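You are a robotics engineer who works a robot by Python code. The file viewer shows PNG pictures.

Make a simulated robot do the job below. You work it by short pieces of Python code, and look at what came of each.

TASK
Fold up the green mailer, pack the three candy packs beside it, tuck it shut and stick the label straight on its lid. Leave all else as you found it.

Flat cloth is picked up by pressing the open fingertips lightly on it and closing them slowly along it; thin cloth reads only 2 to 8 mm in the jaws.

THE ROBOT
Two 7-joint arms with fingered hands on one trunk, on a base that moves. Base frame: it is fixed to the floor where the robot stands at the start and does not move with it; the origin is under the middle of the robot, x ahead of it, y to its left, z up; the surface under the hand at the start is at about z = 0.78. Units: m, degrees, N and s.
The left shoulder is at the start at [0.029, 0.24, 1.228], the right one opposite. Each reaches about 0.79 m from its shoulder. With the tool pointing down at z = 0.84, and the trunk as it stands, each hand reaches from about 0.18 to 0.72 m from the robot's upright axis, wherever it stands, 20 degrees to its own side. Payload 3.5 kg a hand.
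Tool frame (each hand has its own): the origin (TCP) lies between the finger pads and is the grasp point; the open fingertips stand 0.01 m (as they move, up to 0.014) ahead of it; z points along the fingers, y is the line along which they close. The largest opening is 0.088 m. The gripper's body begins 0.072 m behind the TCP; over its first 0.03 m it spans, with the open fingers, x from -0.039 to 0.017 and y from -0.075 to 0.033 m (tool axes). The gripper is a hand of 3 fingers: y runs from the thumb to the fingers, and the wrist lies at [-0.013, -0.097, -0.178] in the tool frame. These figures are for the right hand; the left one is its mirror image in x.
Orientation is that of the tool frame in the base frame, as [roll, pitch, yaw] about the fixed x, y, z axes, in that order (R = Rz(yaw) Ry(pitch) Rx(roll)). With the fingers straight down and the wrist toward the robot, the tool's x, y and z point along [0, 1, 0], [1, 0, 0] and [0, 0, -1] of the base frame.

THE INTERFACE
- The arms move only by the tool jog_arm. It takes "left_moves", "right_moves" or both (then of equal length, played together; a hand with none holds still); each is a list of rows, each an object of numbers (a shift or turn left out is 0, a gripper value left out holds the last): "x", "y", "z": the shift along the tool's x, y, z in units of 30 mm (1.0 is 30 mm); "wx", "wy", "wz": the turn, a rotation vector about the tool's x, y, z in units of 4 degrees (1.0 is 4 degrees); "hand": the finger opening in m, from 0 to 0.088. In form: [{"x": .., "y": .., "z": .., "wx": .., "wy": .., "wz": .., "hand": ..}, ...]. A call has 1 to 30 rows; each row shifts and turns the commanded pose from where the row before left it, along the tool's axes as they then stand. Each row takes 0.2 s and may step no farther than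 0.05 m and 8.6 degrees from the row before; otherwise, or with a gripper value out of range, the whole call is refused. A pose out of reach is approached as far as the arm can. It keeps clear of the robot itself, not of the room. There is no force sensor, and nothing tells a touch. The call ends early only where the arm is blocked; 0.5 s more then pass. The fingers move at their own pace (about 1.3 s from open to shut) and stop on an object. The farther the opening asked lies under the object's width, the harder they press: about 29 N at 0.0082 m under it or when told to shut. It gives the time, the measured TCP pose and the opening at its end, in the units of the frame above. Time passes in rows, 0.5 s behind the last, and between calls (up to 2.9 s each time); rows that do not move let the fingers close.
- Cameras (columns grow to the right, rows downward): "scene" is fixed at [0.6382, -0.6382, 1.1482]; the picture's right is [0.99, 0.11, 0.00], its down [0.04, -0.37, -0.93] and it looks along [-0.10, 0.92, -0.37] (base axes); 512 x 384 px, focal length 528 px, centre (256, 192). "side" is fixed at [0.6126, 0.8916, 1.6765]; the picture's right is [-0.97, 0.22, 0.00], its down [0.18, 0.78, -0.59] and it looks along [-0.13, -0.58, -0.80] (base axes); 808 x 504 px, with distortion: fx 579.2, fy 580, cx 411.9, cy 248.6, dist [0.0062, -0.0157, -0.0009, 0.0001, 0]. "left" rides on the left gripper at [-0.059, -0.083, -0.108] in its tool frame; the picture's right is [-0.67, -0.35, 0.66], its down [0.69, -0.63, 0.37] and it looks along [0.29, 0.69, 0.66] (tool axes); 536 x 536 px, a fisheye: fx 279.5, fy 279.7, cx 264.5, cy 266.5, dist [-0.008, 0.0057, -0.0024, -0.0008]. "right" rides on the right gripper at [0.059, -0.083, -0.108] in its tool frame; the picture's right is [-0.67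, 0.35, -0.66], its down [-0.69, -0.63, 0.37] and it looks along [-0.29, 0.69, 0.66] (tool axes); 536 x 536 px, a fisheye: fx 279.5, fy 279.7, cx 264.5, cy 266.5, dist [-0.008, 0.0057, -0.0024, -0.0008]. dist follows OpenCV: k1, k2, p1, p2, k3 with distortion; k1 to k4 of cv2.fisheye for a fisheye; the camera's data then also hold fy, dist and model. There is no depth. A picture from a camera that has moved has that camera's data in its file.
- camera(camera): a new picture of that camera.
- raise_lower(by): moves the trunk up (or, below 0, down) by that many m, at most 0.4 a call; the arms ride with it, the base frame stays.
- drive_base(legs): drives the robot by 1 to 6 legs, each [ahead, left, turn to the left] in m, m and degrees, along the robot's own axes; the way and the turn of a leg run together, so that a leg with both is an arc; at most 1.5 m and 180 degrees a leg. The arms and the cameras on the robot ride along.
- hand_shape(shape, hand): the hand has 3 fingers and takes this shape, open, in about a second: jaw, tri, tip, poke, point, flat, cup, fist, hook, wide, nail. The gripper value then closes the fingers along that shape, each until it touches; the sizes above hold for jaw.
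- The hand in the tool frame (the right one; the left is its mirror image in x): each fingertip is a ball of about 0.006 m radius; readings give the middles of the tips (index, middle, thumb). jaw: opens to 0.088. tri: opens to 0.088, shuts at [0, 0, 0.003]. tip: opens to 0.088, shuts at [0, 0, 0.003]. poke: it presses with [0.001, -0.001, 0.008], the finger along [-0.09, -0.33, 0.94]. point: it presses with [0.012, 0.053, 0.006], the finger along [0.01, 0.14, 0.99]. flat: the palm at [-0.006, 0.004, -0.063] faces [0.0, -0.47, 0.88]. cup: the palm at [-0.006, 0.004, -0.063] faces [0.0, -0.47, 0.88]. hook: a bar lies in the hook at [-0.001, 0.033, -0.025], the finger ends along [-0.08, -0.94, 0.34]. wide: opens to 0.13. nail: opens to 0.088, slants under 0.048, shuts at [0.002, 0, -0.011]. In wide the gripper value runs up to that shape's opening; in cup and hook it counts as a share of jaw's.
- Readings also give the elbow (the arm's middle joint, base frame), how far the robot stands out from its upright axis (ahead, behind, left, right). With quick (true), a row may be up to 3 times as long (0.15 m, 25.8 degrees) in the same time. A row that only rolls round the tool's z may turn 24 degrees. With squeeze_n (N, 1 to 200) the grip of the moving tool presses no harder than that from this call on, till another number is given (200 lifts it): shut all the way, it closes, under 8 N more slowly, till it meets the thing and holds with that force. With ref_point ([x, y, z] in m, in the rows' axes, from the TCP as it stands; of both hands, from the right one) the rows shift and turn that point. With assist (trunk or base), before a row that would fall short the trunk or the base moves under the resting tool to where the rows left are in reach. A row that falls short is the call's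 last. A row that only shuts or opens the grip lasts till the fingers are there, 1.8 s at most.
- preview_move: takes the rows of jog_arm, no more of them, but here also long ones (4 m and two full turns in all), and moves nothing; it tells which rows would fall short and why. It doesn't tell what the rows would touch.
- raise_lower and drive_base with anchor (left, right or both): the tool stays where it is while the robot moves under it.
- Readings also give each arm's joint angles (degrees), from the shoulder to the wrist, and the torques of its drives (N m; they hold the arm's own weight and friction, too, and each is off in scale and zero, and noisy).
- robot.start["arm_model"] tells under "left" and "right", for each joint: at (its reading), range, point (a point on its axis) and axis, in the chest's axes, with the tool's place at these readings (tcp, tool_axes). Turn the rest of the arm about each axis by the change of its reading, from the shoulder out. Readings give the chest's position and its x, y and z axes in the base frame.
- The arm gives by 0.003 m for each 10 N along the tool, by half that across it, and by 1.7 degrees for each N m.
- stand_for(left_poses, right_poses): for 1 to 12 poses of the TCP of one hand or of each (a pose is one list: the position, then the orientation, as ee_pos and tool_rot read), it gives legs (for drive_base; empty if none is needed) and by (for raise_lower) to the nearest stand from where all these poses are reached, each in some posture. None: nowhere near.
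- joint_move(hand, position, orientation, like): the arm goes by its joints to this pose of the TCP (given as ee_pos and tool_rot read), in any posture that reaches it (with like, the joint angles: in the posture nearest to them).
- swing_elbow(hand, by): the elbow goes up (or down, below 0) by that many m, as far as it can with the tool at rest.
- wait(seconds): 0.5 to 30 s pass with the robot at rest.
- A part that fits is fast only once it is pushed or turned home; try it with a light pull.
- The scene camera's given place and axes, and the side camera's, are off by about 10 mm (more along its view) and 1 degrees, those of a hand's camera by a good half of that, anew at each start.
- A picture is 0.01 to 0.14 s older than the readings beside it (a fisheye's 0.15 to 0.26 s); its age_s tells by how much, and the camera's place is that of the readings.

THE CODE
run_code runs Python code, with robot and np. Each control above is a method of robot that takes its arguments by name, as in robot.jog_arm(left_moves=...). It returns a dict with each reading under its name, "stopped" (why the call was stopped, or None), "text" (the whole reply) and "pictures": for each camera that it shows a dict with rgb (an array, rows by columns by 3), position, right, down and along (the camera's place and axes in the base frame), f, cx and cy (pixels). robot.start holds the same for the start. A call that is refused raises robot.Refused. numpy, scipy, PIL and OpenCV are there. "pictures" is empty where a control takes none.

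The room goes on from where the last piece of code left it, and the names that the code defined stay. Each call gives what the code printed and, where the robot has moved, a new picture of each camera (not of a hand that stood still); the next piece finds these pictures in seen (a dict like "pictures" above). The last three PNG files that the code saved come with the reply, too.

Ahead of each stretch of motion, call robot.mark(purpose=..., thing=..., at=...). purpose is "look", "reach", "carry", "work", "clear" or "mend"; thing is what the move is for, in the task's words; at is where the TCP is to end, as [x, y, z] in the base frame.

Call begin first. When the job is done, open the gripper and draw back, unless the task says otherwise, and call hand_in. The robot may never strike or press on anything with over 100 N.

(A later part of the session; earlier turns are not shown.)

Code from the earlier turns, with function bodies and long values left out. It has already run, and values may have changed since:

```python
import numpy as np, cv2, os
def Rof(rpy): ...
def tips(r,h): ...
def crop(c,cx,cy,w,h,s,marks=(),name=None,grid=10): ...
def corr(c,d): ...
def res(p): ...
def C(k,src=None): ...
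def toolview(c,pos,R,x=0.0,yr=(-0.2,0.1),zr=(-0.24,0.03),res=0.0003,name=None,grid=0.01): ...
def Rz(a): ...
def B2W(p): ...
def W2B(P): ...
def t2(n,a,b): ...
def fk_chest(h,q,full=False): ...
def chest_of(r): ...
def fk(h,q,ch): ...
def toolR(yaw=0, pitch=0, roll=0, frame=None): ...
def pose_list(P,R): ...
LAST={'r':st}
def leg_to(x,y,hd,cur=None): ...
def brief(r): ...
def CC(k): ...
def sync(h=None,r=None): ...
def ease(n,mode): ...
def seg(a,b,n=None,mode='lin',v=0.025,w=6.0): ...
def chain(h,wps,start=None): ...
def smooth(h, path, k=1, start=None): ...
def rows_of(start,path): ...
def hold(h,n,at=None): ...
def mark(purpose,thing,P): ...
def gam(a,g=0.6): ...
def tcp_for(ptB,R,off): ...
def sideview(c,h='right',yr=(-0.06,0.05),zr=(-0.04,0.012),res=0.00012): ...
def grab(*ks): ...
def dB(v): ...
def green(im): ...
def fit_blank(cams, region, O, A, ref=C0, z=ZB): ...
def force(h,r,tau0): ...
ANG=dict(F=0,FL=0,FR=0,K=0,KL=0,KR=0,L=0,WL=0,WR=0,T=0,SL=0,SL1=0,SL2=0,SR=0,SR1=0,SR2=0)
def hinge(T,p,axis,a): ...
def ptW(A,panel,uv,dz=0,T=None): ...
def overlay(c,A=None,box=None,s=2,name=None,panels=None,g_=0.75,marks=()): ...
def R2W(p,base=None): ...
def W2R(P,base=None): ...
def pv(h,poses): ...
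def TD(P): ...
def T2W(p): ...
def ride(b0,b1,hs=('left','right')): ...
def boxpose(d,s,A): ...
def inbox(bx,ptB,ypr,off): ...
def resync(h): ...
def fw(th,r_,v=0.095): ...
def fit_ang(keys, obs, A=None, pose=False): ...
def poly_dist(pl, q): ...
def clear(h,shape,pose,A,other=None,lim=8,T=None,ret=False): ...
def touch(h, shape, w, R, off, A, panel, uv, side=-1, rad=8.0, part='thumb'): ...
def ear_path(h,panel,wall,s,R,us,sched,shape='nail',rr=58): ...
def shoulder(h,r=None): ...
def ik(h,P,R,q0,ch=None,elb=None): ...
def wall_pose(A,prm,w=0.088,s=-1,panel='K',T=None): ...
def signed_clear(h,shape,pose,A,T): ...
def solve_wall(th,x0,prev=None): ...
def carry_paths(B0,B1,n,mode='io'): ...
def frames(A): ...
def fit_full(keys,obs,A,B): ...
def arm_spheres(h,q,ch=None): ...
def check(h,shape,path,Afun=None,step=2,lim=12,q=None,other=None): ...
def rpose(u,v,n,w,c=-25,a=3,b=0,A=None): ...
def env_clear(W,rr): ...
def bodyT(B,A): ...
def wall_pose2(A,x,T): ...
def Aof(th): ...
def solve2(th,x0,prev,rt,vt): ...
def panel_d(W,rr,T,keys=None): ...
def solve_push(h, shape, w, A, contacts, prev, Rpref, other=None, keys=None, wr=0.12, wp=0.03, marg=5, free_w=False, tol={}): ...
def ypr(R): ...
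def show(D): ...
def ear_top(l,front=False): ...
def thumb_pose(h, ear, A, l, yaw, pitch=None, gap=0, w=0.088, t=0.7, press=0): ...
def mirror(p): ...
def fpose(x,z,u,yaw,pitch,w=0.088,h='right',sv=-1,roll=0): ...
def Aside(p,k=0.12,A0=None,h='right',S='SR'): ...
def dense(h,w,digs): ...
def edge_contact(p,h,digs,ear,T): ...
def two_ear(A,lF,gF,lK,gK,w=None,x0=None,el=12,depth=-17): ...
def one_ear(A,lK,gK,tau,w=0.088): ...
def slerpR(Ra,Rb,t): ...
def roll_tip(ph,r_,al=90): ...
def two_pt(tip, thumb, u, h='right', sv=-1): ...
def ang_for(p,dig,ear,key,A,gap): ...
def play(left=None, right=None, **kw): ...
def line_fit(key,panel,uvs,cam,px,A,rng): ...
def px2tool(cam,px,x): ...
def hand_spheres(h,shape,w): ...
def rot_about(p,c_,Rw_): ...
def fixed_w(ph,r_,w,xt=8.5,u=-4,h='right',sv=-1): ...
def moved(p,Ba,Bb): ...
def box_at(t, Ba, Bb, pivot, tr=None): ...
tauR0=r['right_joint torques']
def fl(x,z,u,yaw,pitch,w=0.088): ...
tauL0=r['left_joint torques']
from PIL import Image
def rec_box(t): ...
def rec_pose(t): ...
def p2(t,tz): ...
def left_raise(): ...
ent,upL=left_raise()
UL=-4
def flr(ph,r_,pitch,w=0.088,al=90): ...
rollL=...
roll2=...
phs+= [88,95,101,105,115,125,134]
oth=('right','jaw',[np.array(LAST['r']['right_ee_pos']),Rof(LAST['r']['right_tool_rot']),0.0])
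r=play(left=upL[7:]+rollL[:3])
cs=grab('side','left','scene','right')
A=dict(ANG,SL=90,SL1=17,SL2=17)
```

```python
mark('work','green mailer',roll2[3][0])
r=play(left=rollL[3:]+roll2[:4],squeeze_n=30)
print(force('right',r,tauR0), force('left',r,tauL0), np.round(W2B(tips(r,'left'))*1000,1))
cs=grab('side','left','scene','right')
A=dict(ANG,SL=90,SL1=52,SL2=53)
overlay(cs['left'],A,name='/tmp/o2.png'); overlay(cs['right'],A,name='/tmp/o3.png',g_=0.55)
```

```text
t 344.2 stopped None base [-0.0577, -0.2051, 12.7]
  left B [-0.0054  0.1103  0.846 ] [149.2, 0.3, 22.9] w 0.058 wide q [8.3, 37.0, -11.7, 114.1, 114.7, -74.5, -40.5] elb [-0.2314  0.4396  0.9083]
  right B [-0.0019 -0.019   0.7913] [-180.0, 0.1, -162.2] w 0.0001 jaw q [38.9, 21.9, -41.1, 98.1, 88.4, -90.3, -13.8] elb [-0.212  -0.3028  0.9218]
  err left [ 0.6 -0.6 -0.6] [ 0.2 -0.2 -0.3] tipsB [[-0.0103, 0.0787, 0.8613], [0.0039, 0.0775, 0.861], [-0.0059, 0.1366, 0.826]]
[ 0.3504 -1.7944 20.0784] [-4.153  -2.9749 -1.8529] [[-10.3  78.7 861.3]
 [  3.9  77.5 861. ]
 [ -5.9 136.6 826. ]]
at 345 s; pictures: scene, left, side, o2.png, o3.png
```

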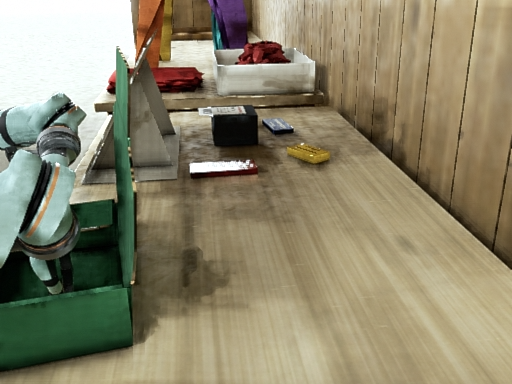

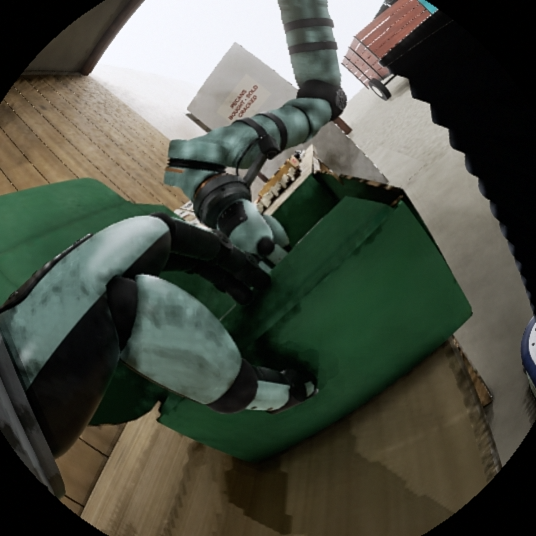

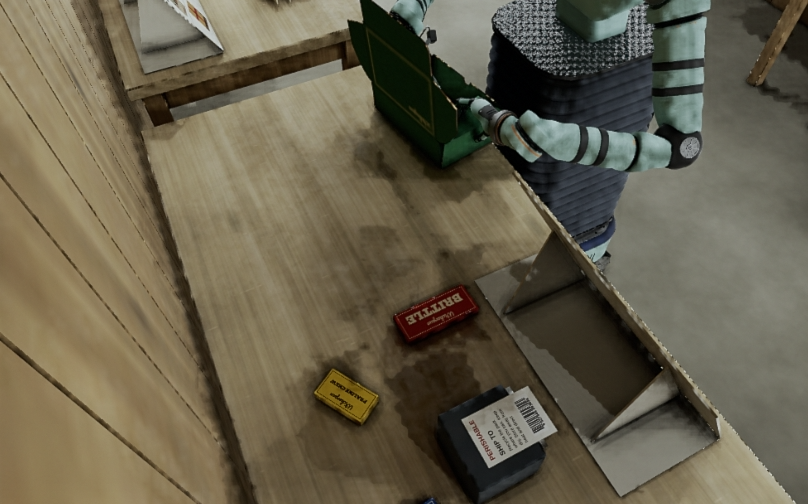

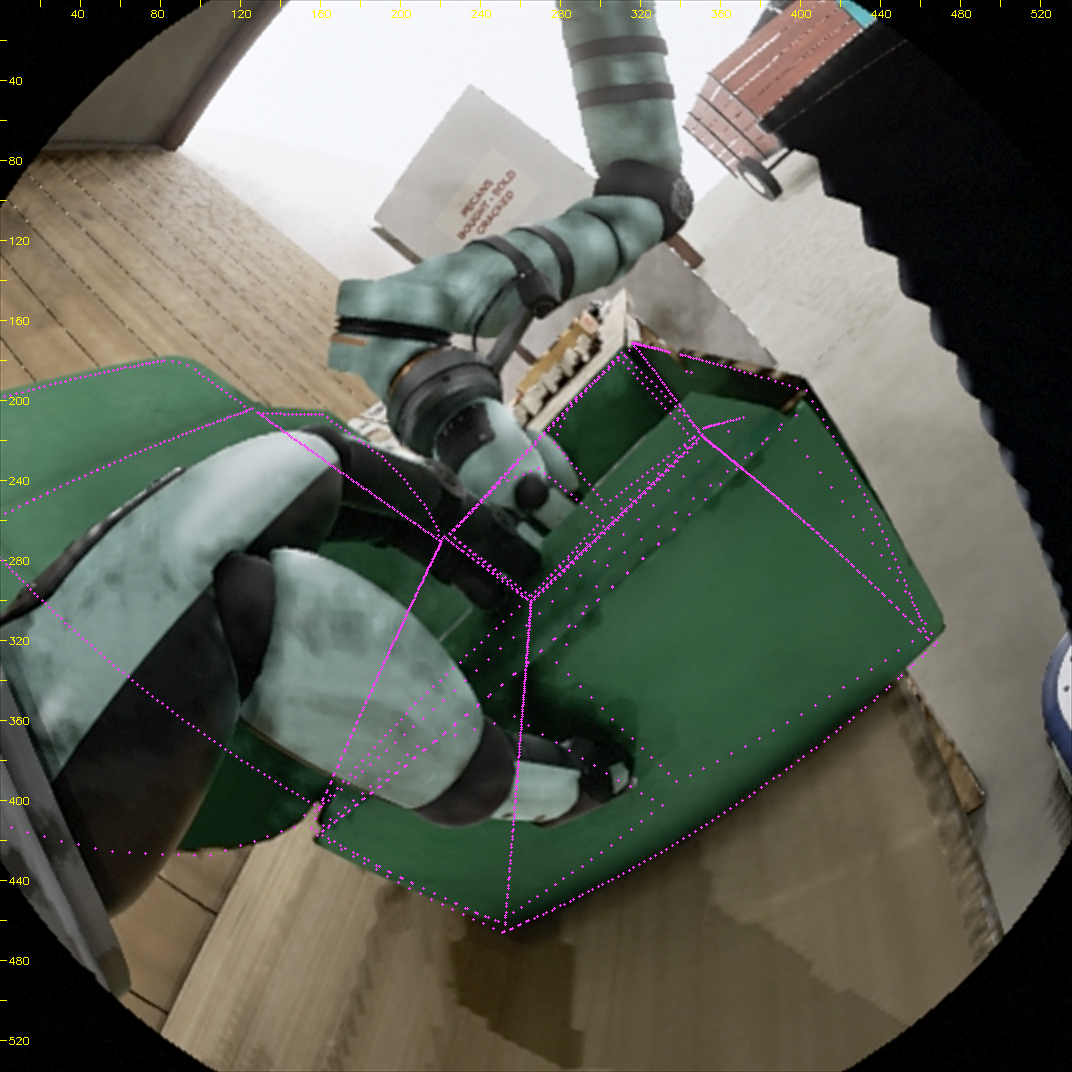

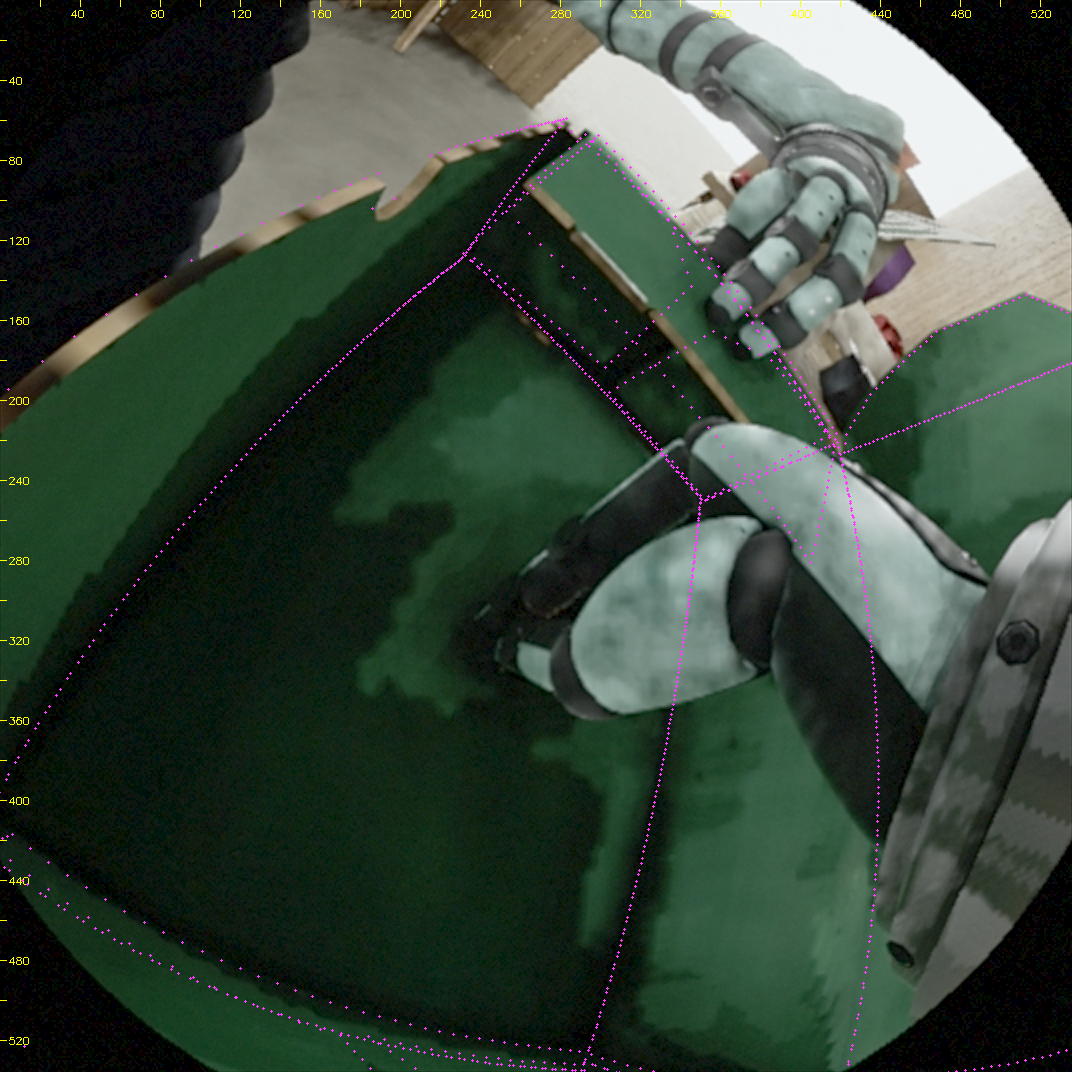

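```python
cs=grab('side','left','scene','right')
pv=robot.preview_move(left_moves=[{'x':0}]); print(pv['text'])
tp=np.array(pv['left fingertips at the last pose, as now bent (base frame)']); print(np.round(W2B(tp)*1000,1))
A=dict(ANG,SL=90,SL1=52,SL2=53)
overlay(cs['left'],A,name='/tmp/o2.png',box=(120,140,500,480),s=3); overlay(cs['right'],A,name='/tmp/o3.png',g_=0.55,box=(200,20,500,300),s=3)
```

```text
every row is in reach
left fingertips at the last pose, as now bent (base frame): [[0.28, -0.019, 0.859], [0.293, -0.015, 0.86], [0.263, 0.032, 0.828]]
[[ -9.6  83.  859. ]
 [  4.   81.6 860. ]
 [ -5.5 136.6 828. ]]
at 345 s; pictures: scene, side, o2.png, o3.png
```

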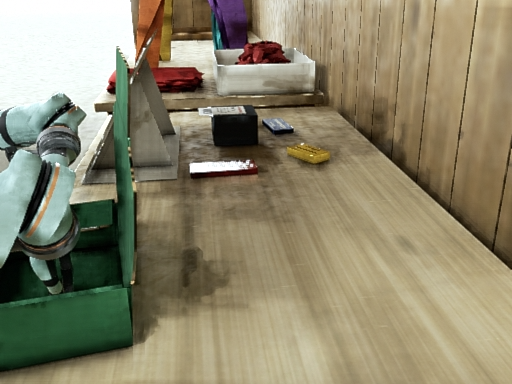

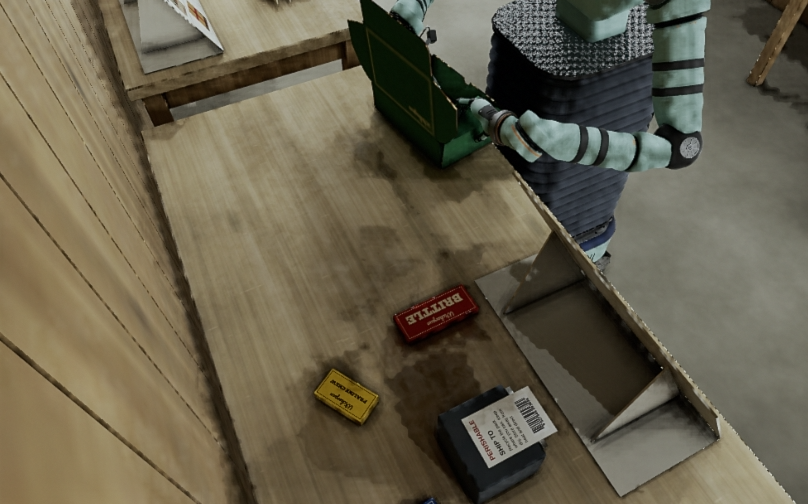

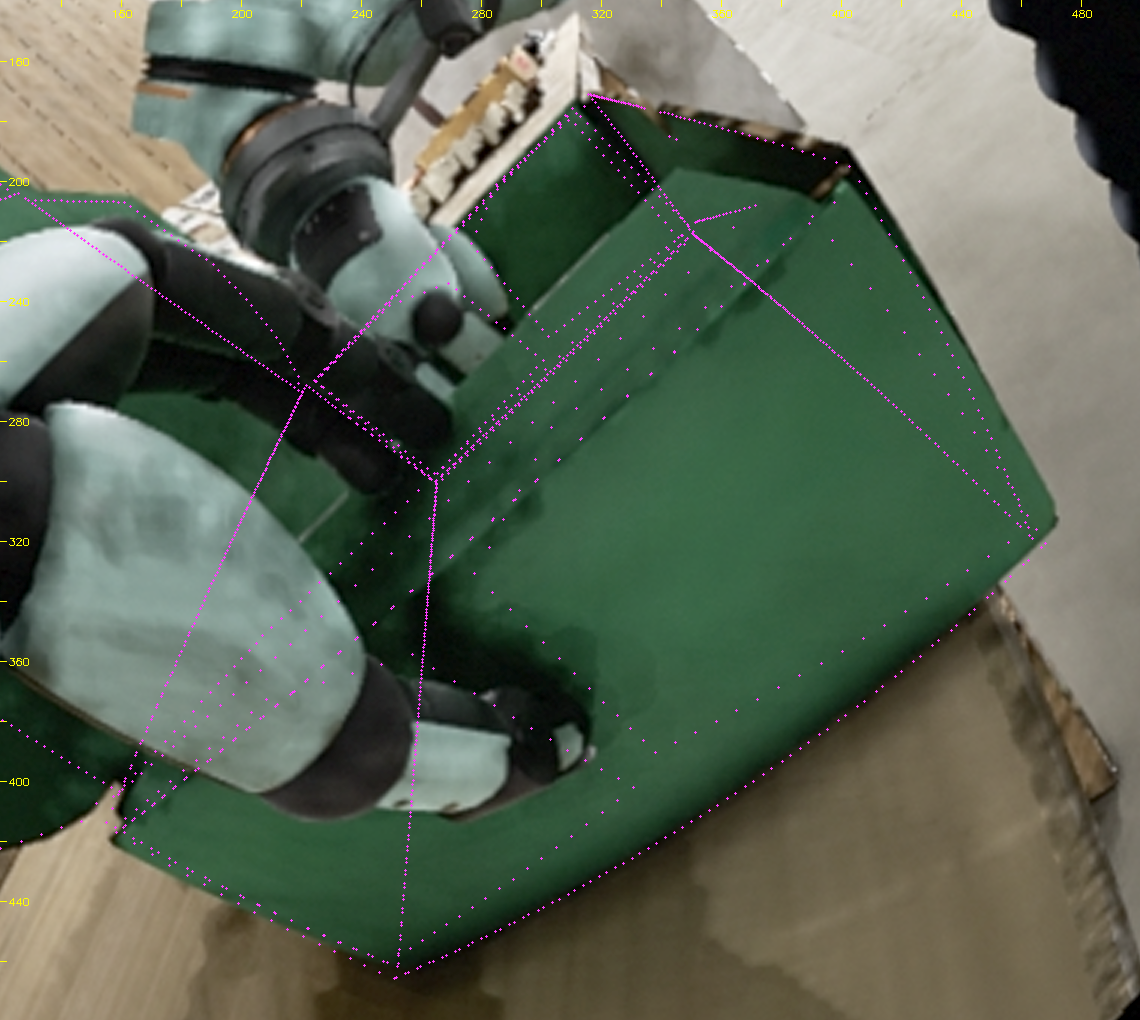

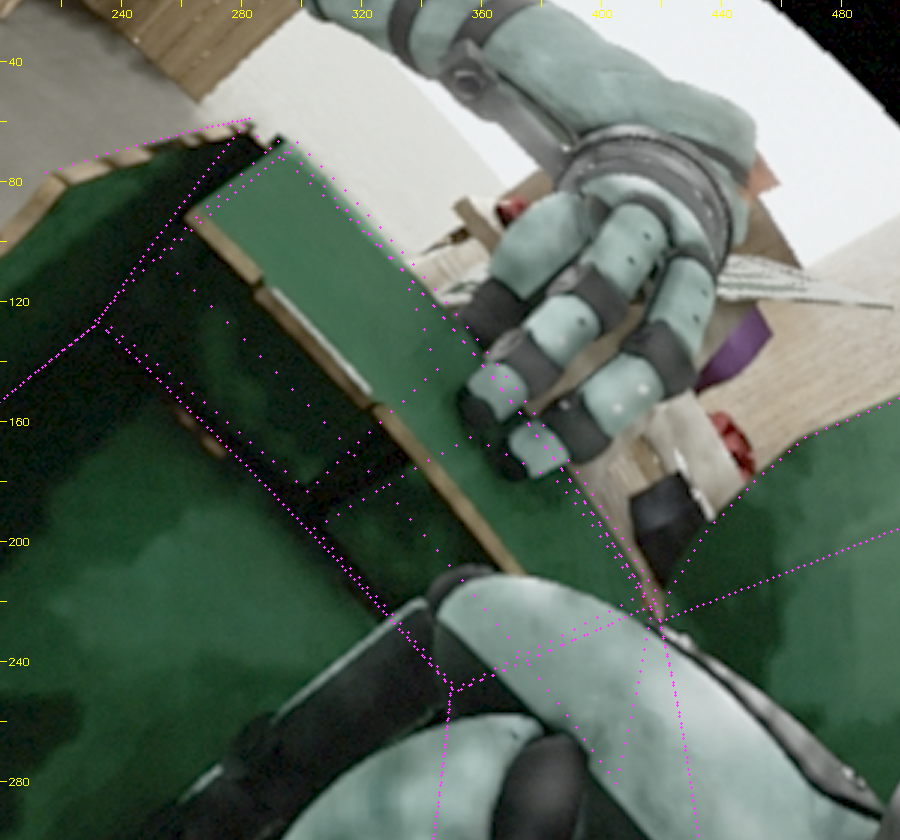

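```python
pinL=[B2W([UL/1000,0.1215,0.8125]),toolR(-90,0),0.0]
p=list(roll2[4:]); last=p[-1]
cl=seg(last,[pinL[0],pinL[1],0.044],n=5)
for q_,w in zip(cl,[0.034,0.024,0.012,0.0,0.0]): q_[2]=w
print(W2B(last[0]),ypr(last[1]))
p=p+cl+hold('left',3,at=pinL)
mark('work','green mailer',pinL[0])
r=play(left=p,squeeze_n=30)
print(force('right',r,tauR0), force('left',r,tauL0), np.round(W2B(tips(r,'left'))*1000,1))
cs=grab('side','left','scene','right')
A=dict(ANG,SL=90,SL1=90,SL2=90)
overlay(cs['left'],A,name='/tmp/o2.png'); Image.fromarray(gam(crop(cs['right'],330,170,300,280,3.5),0.5)).save('/tmp/o3.png'); Image.fromarray(gam(crop(cs['scene'],70,230,150,130,6),0.6)).save('/tmp/o1.png')
```

```text
[-0.006   0.1065  0.8264] [-90, 14, 0]
t 347.4 stopped None base [-0.0576, -0.2051, 12.7]
  left B [-0.0032  0.1182  0.815 ] [-179.9, 0.1, 22.9] w 0.0263 wide q [22.7, 44.5, -28.1, 118.8, 92.6, -86.0, -8.1] elb [-0.1581  0.443   0.9424]
  right B [-0.002  -0.0191  0.7913] [-180.0, 0.0, -162.3] w 0.0001 jaw q [38.9, 21.8, -41.1, 98.1, 88.4, -90.2, -13.9] elb [-0.2138 -0.3001  0.921 ]
  err left [ 0.8 -3.3  2.5] [ 0.1 -0.1 -0.1] tipsB [[-0.0073, 0.0997, 0.8119], [0.0056, 0.0982, 0.8119], [-0.0043, 0.1299, 0.814]]
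[ 1.6318  2.1466 18.6491] [ -5.5173 -11.3422  -3.1838] [[ -7.3  99.7 811.9]
 [  5.6  98.2 811.9]
 [ -4.3 129.9 814. ]]
at 347 s; pictures: scene, left, side, o2.png, o3.png, o1.png
```

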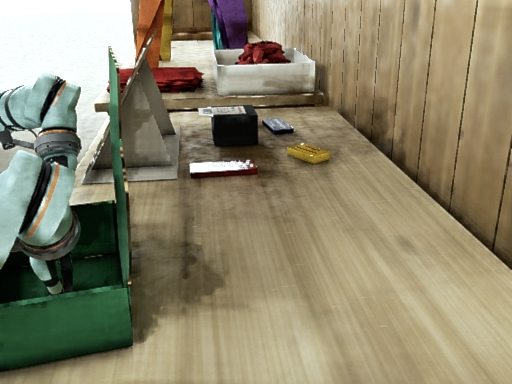

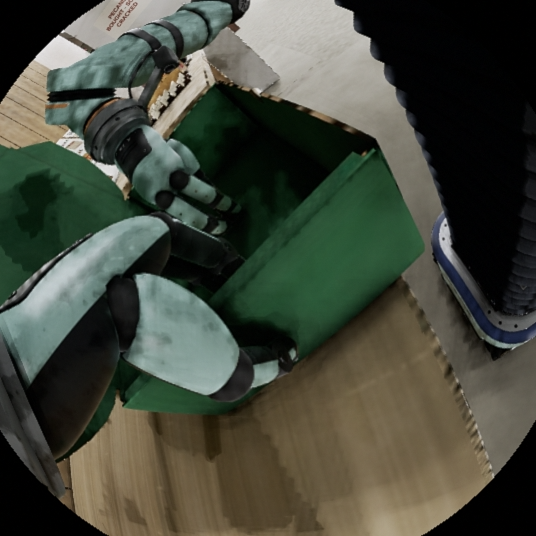

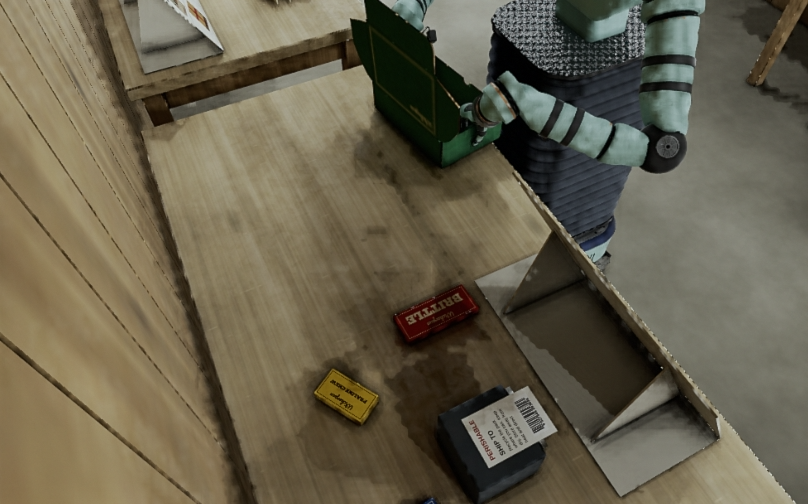

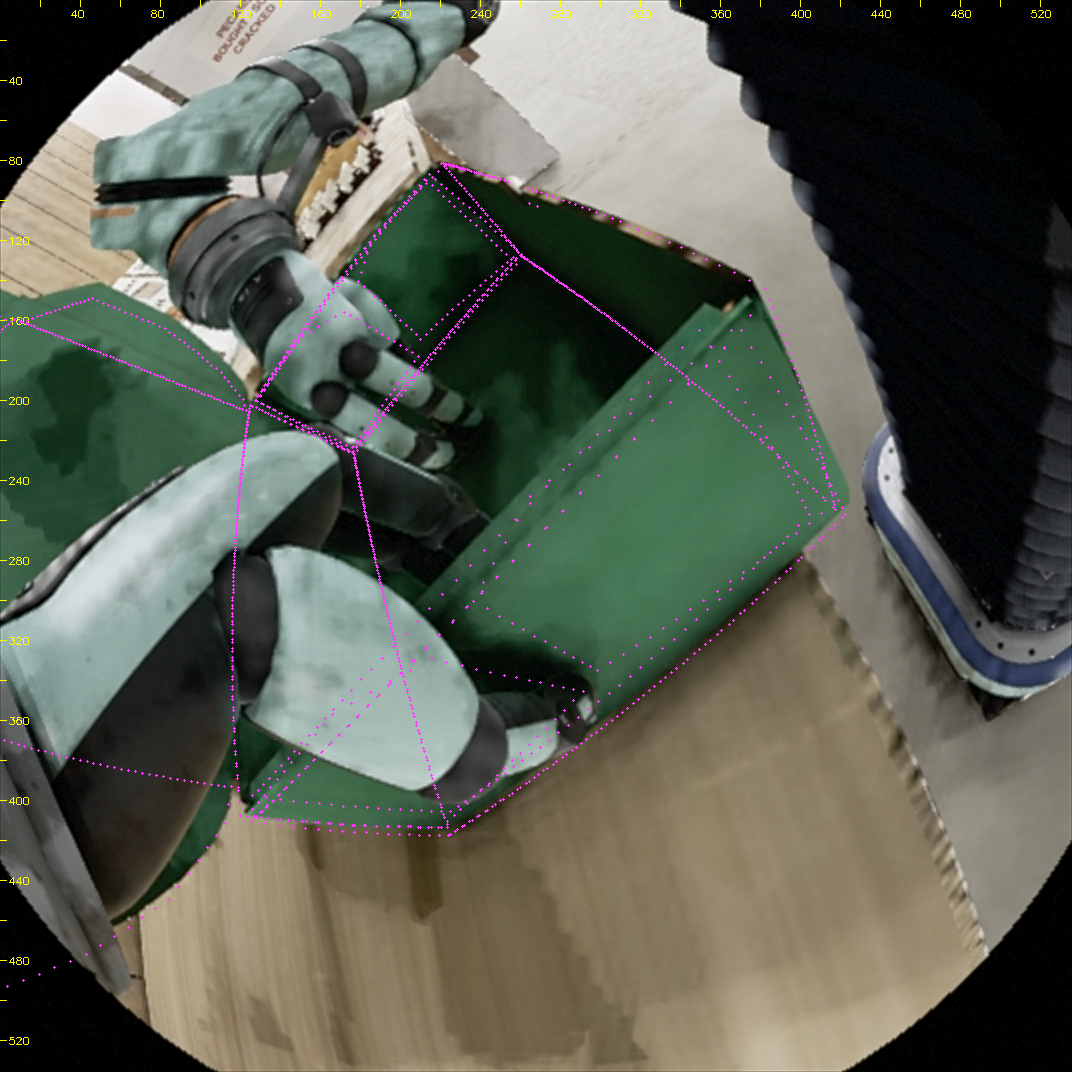

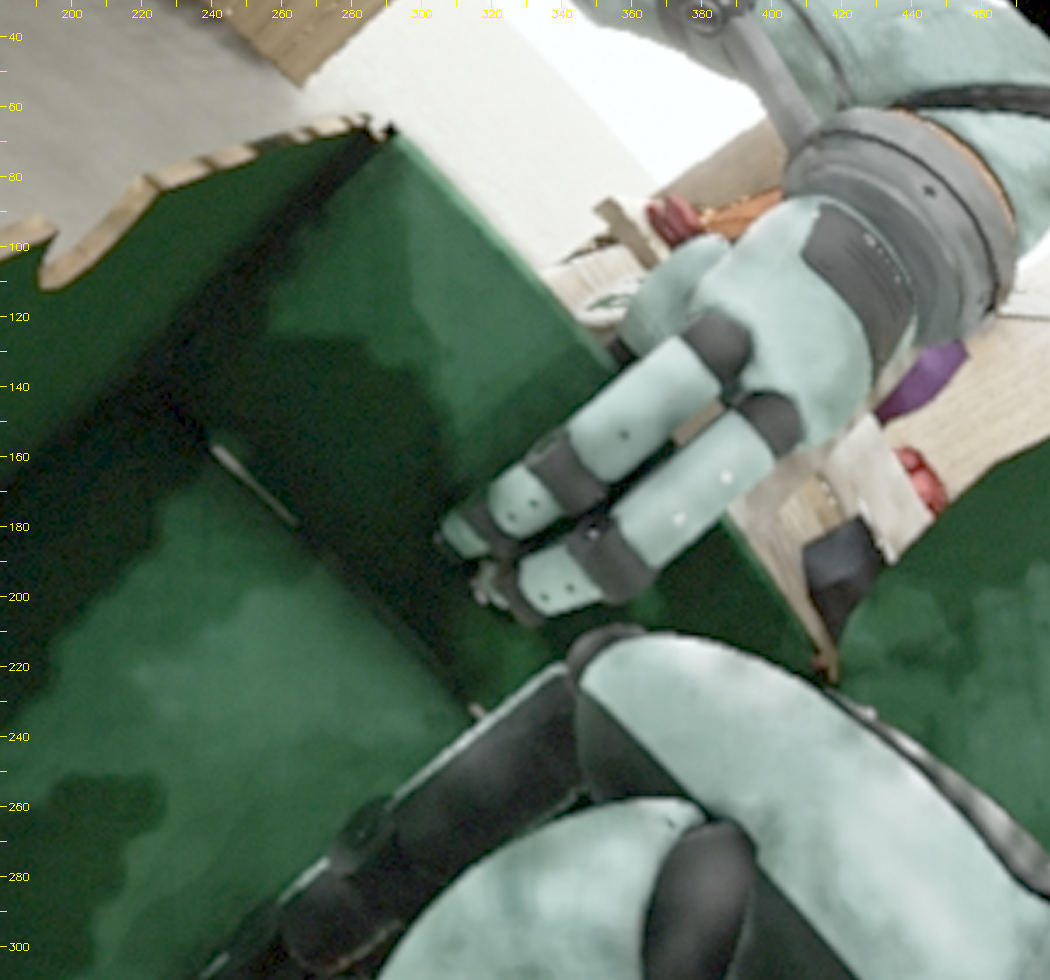

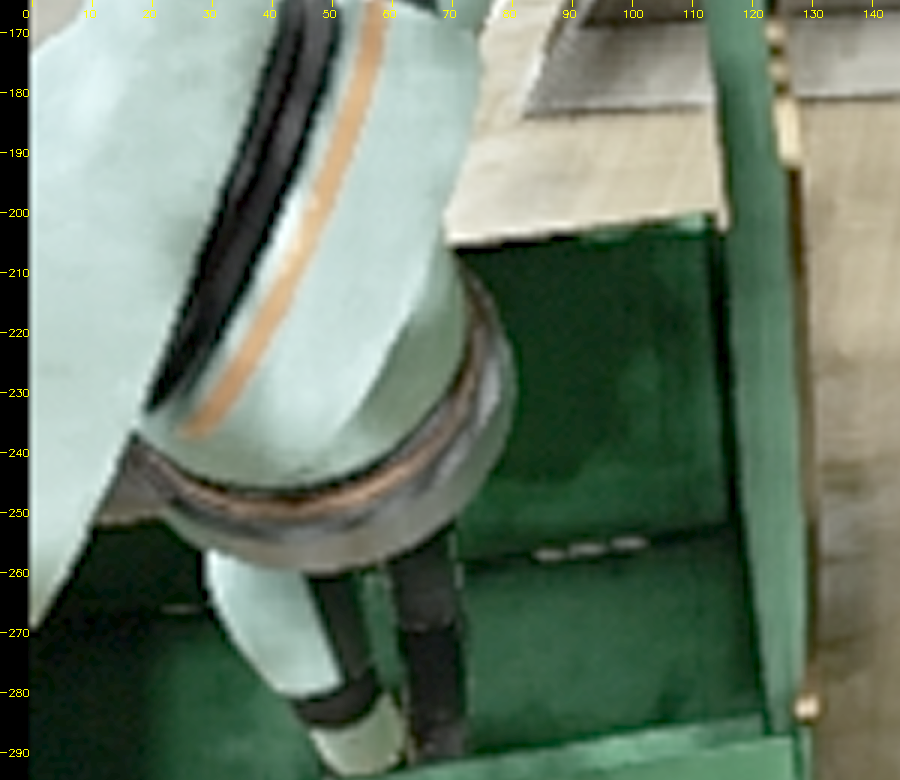

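```python
p=chain('left',[(B2W([UL/1000,0.1205,0.8155]),toolR(-90,10),0.0,dict(n=3))])
p+=hold('left',2,at=p[-1])
mark('work','green mailer',p[-1][0])
r=play(left=p)
print(force('right',r,tauR0), force('left',r,tauL0), np.round(W2B(tips(r,'left'))*1000,1))
cs=grab('side','left','scene','right')
Image.fromarray(gam(crop(cs['right'],330,170,300,280,3.5),0.5)).save('/tmp/o3.png'); Image.fromarray(gam(crop(cs['scene'],70,230,150,130,6),0.6)).save('/tmp/o1.png')
```

```text
t 348.9 stopped None base [-0.0577, -0.2051, 12.7]
  left B [-0.003   0.1199  0.8145] [170.6, 0.0, 22.7] w 0.0186 wide q [16.5, 43.5, -22.4, 116.9, 97.7, -79.1, -20.9] elb [-0.1891  0.4483  0.9366]
  right B [-0.002  -0.0189  0.7913] [-179.9, 0.0, -162.2] w 0.0001 jaw q [38.9, 22.0, -41.1, 98.2, 88.4, -90.3, -13.8] elb [-0.2133 -0.3036  0.9173]
  err left [ 1.  -0.6 -1. ] [ 0.6 -0.   0.1] tipsB [[-0.0066, 0.1077, 0.8146], [0.0065, 0.1077, 0.8152], [-0.0022, 0.1288, 0.8127]]
[ 1.0089 -2.0135 18.9506] [-6.4033 -0.9853 -9.676 ] [[ -6.6 107.7 814.6]
 [  6.5 107.7 815.2]
 [ -2.2 128.8 812.7]]
at 349 s; pictures: scene, left, side, o3.png, o1.png
```

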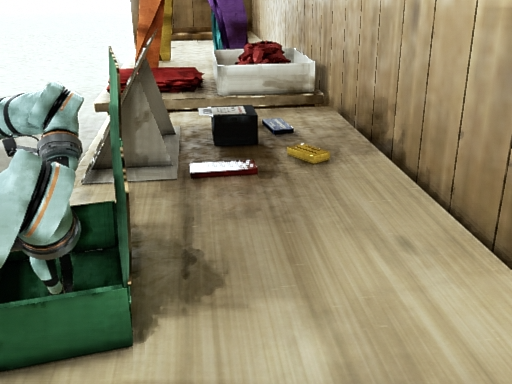

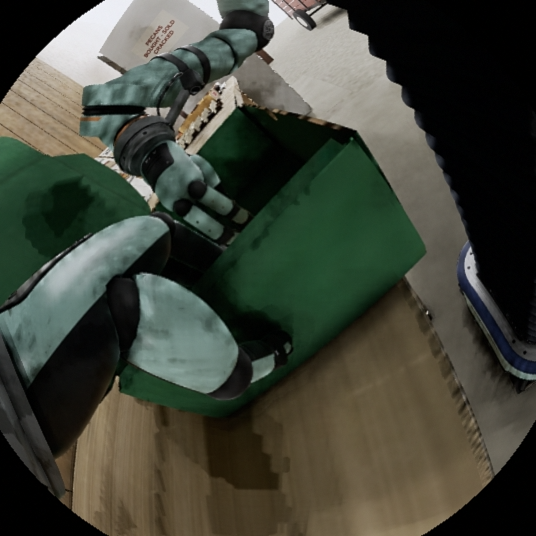

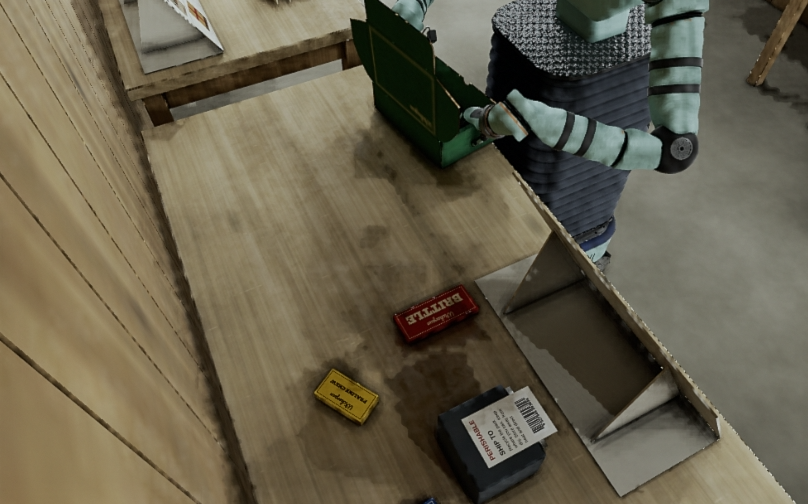

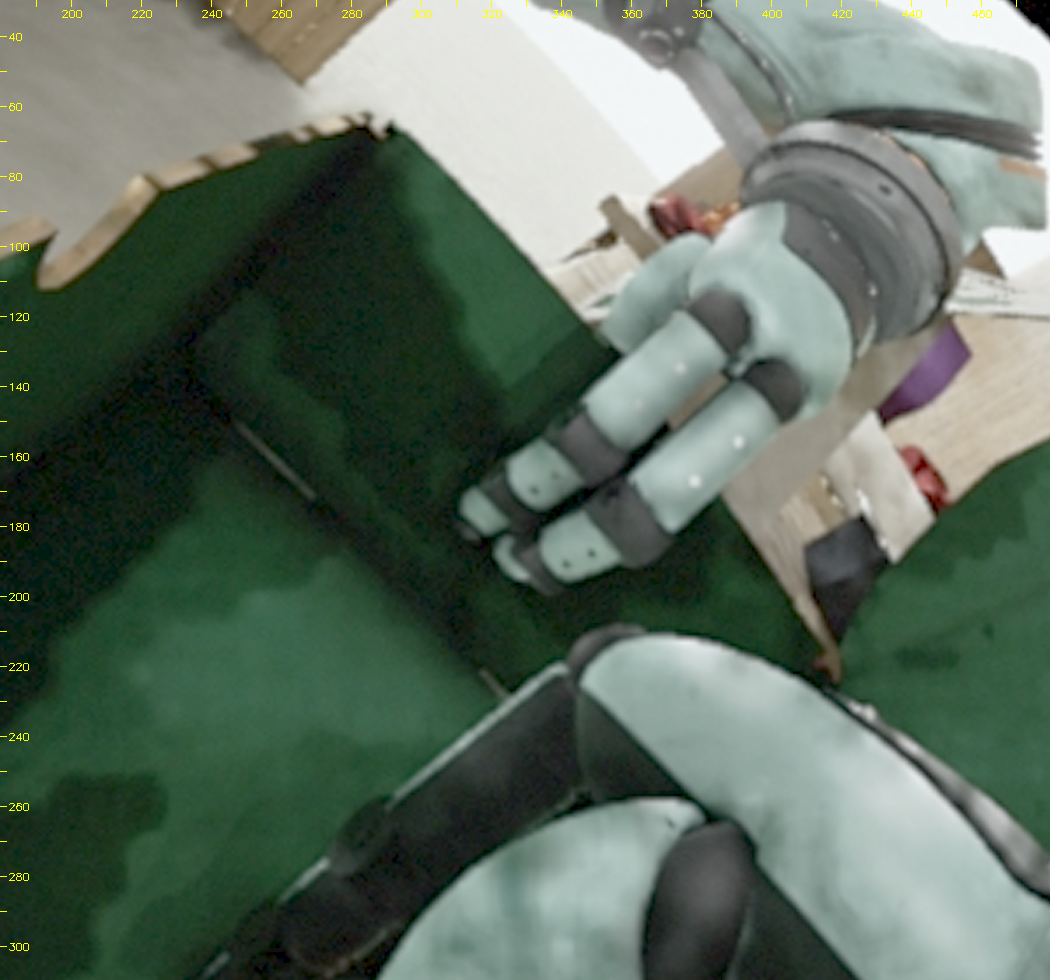

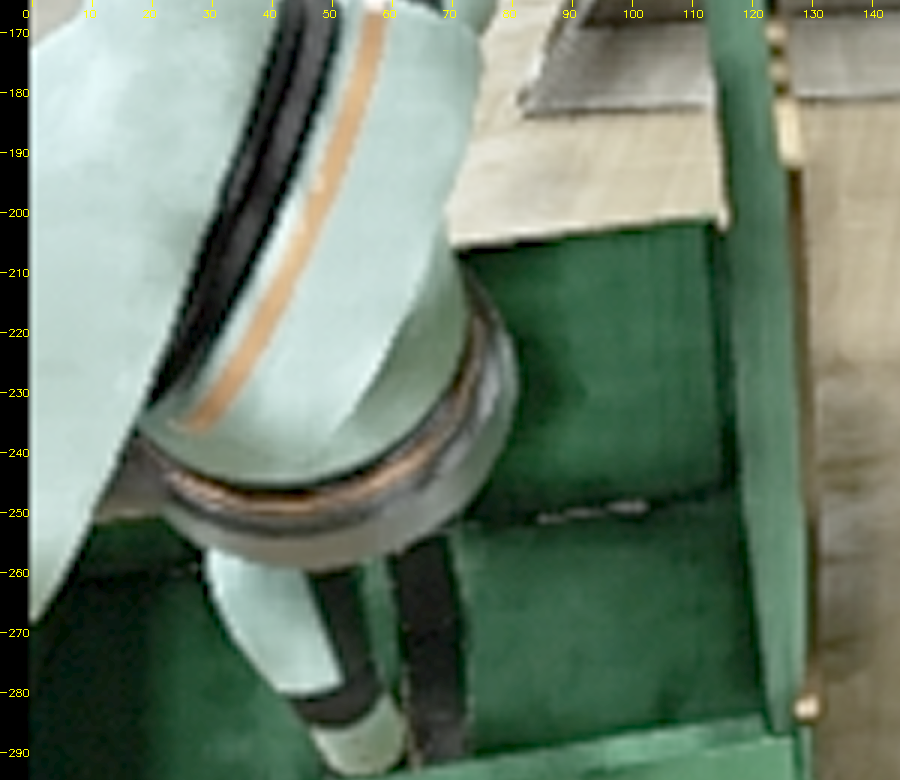

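```python
p=chain('left',[(B2W([UL/1000,0.1205,0.808]),toolR(-90,-6),0.0,dict(n=4))])
p+=hold('left',1,at=p[-1])
mark('work','green mailer',p[-1][0])
r=play(left=p)
print(force('right',r,tauR0), force('left',r,tauL0), np.round(W2B(tips(r,'left'))*1000,1))
cs=grab('side','left','scene','right')
Image.fromarray(gam(crop(cs['right'],330,170,300,280,3.5),0.5)).save('/tmp/o3.png'); Image.fromarray(gam(crop(cs['scene'],70,230,150,130,6),0.6)).save('/tmp/o1.png')
```

```text
t 350.4 stopped None base [-0.0577, -0.2051, 12.7]
  left B [-0.0036  0.1212  0.813 ] [-173.9, 0.0, 22.5] w 0.0105 wide q [26.8, 44.8, -32.3, 118.6, 91.2, -90.8, -1.7] elb [-0.1441  0.435   0.9515]
  right B [-0.002  -0.019   0.7913] [-180.0, 0.1, -162.3] w 0.0001 jaw q [38.9, 21.8, -41.1, 97.7, 88.3, -90.1, -14.2] elb [-0.2131 -0.3     0.9205]
  err left [0.4 0.7 5. ] [0.1 0.  0.3] tipsB [[-0.0052, 0.1145, 0.8115], [0.0057, 0.1135, 0.8109], [-0.0021, 0.1302, 0.8135]]
[ 3.2589  0.1225 18.5834] [-9.7809  0.2721  4.2801] [[ -5.2 114.5 811.5]
 [  5.7 113.5 810.9]
 [ -2.1 130.2 813.5]]
at 350 s; pictures: scene, left, side, o3.png, o1.png
```

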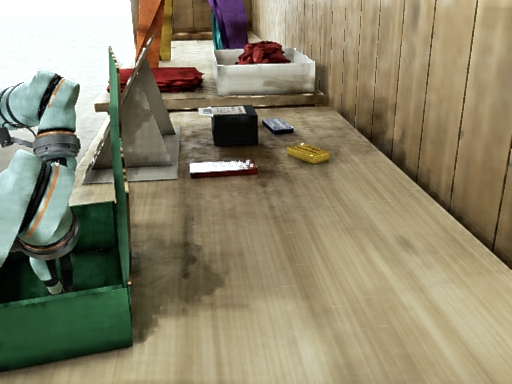

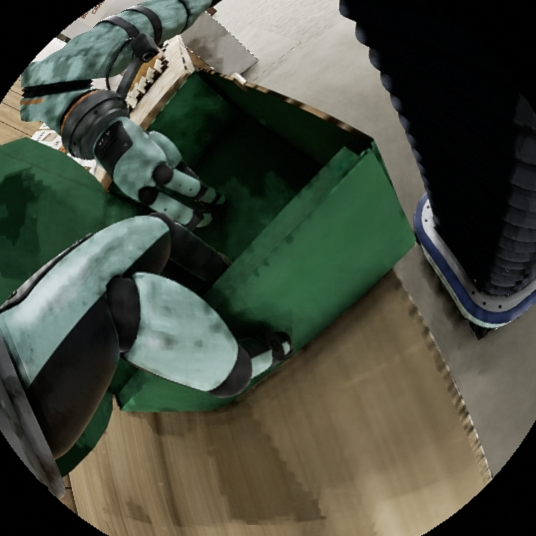

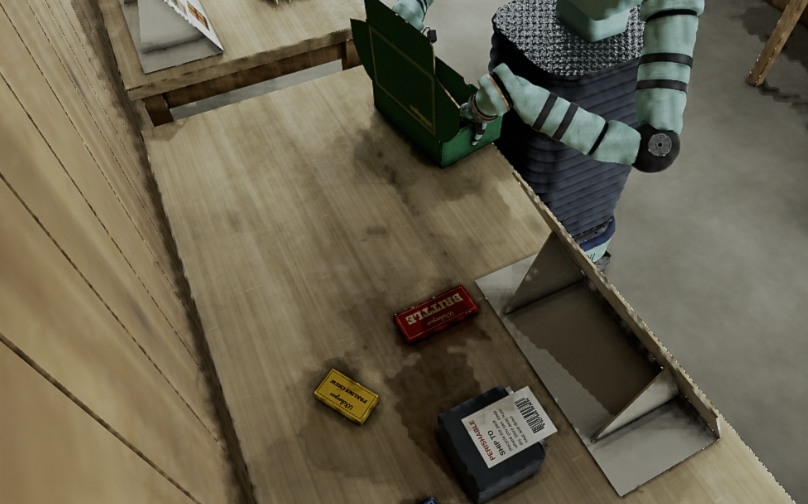

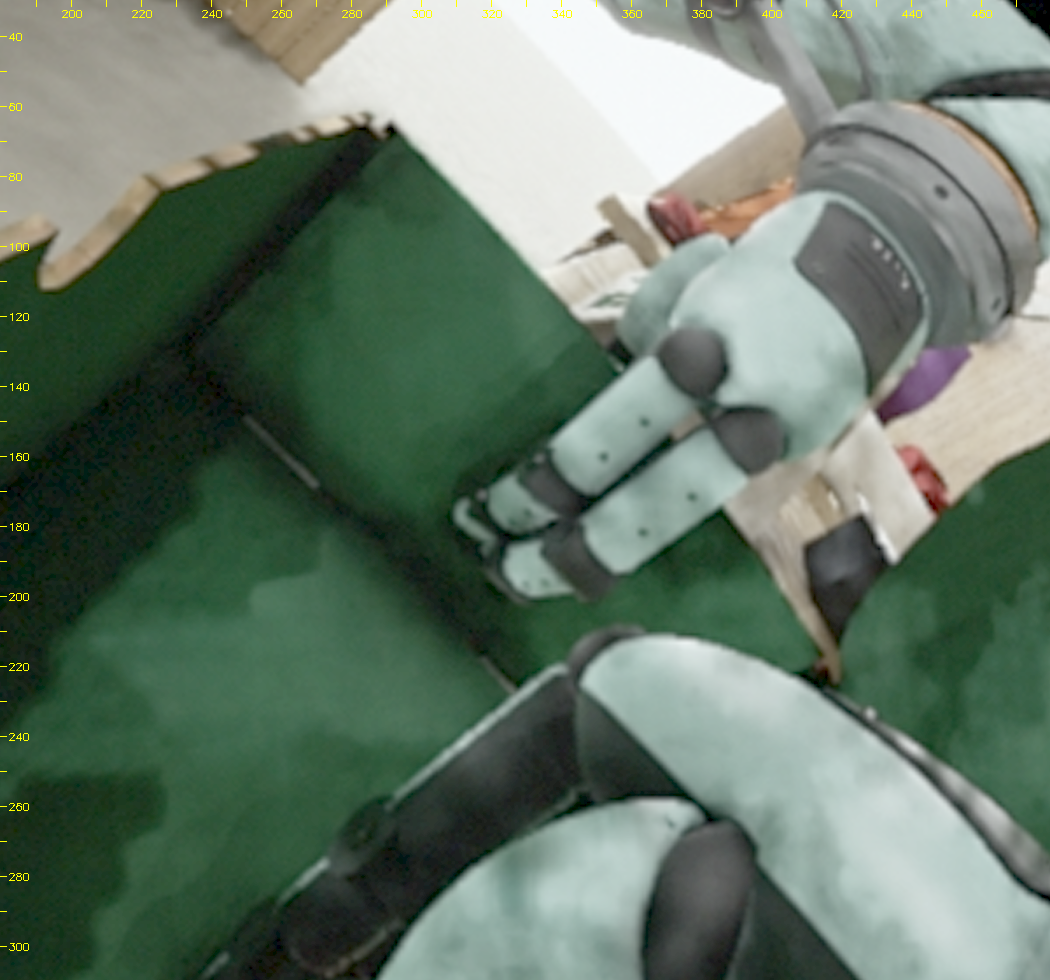

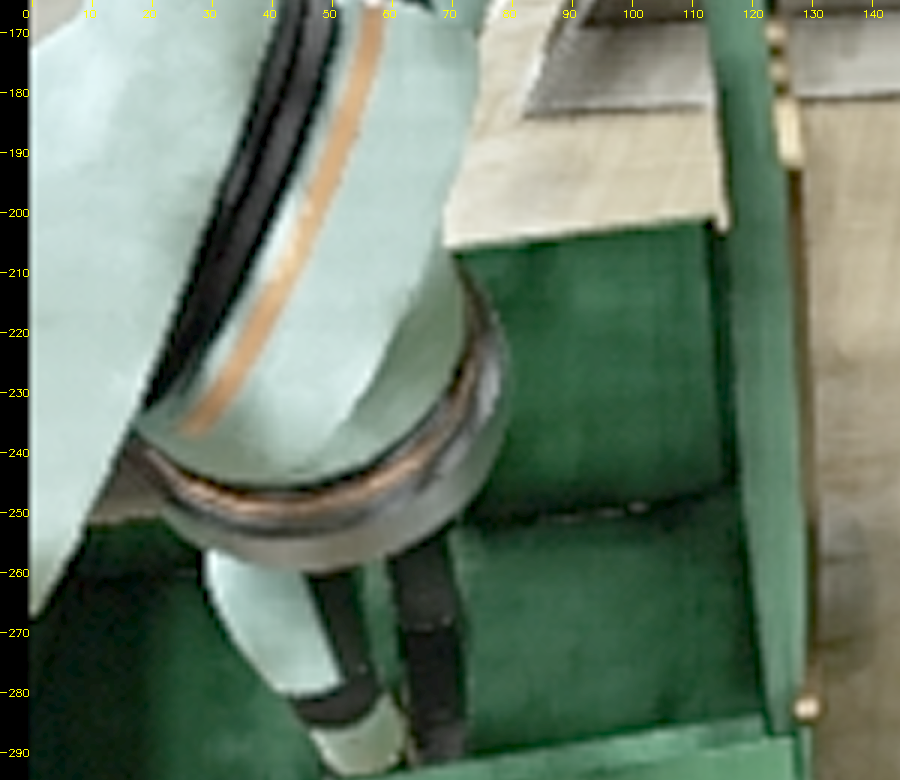

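```python
Rl=toolR(-90,0)
p=[[B2W([UL/1000,0.121,0.812]),toolR(-90,-5),0.022],[B2W([UL/1000,0.121,0.814]),toolR(-90,-4),0.034],[B2W([UL/1000,0.121,0.822]),toolR(-90,-3),0.034],
   [B2W([UL/1000,0.121,0.848]),toolR(-90,-1),0.034],[B2W([UL/1000,0.122,0.874]),Rl,0.034],[B2W([UL/1000,0.125,0.882]),Rl,0.016],[B2W([UL/1000,0.1265,0.882]),Rl,0.0],[B2W([UL/1000,0.1265,0.880]),Rl,0.0],[B2W([UL/1000,0.1265,0.875]),Rl,0.0]]
mark('work','green mailer',B2W([UL/1000,0.1265,0.861]))
r=play(left=p,squeeze_n=30)
print(force('right',r,tauR0), force('left',r,tauL0), np.round(W2B(tips(r,'left'))*1000,1))
tauL1=r['left_joint torques']
cs=grab('side','left','scene','right')
Image.fromarray(gam(crop(cs['right'],330,170,300,280,3.5),0.5)).save('/tmp/o3.png'); Image.fromarray(gam(crop(cs['scene'],70,230,150,130,6),0.6)).save('/tmp/o1.png')
overlay(cs['left'],dict(ANG,SL=90,SL1=90,SL2=90),name='/tmp/o2.png',box=(120,140,500,480),s=3,marks=list(tips(r,'left')))
```

```text
t 352.7 stopped None base [-0.0577, -0.2051, 12.7]
  left B [-0.0028  0.1277  0.8743] [-179.7, 0.2, 22.9] w 0.0 wide q [28.3, 51.1, -25.8, 125.2, 101.5, -89.7, 1.0] elb [-0.1347  0.4585  0.9771]
  right B [-0.0019 -0.0189  0.7913] [-179.9, 0.0, -162.2] w 0.0001 jaw q [38.9, 22.0, -41.1, 98.3, 88.4, -90.3, -13.7] elb [-0.2125 -0.3039  0.921 ]
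  err left [ 1.2  1.2 -0.7] [ 0.3 -0.2 -0.1] tipsB [[-0.0081, 0.1227, 0.8707], [0.0058, 0.1238, 0.8699], [-0.003, 0.1328, 0.8718]]
[ 0.3036 -1.5293 19.0574] [ -6.1111  -2.7759 -11.3302] [[ -8.1 122.7 870.7]
 [  5.8 123.8 869.9]
 [ -3.  132.8 871.8]]
at 353 s; pictures: scene, left, side, o3.png, o1.png, o2.png
```

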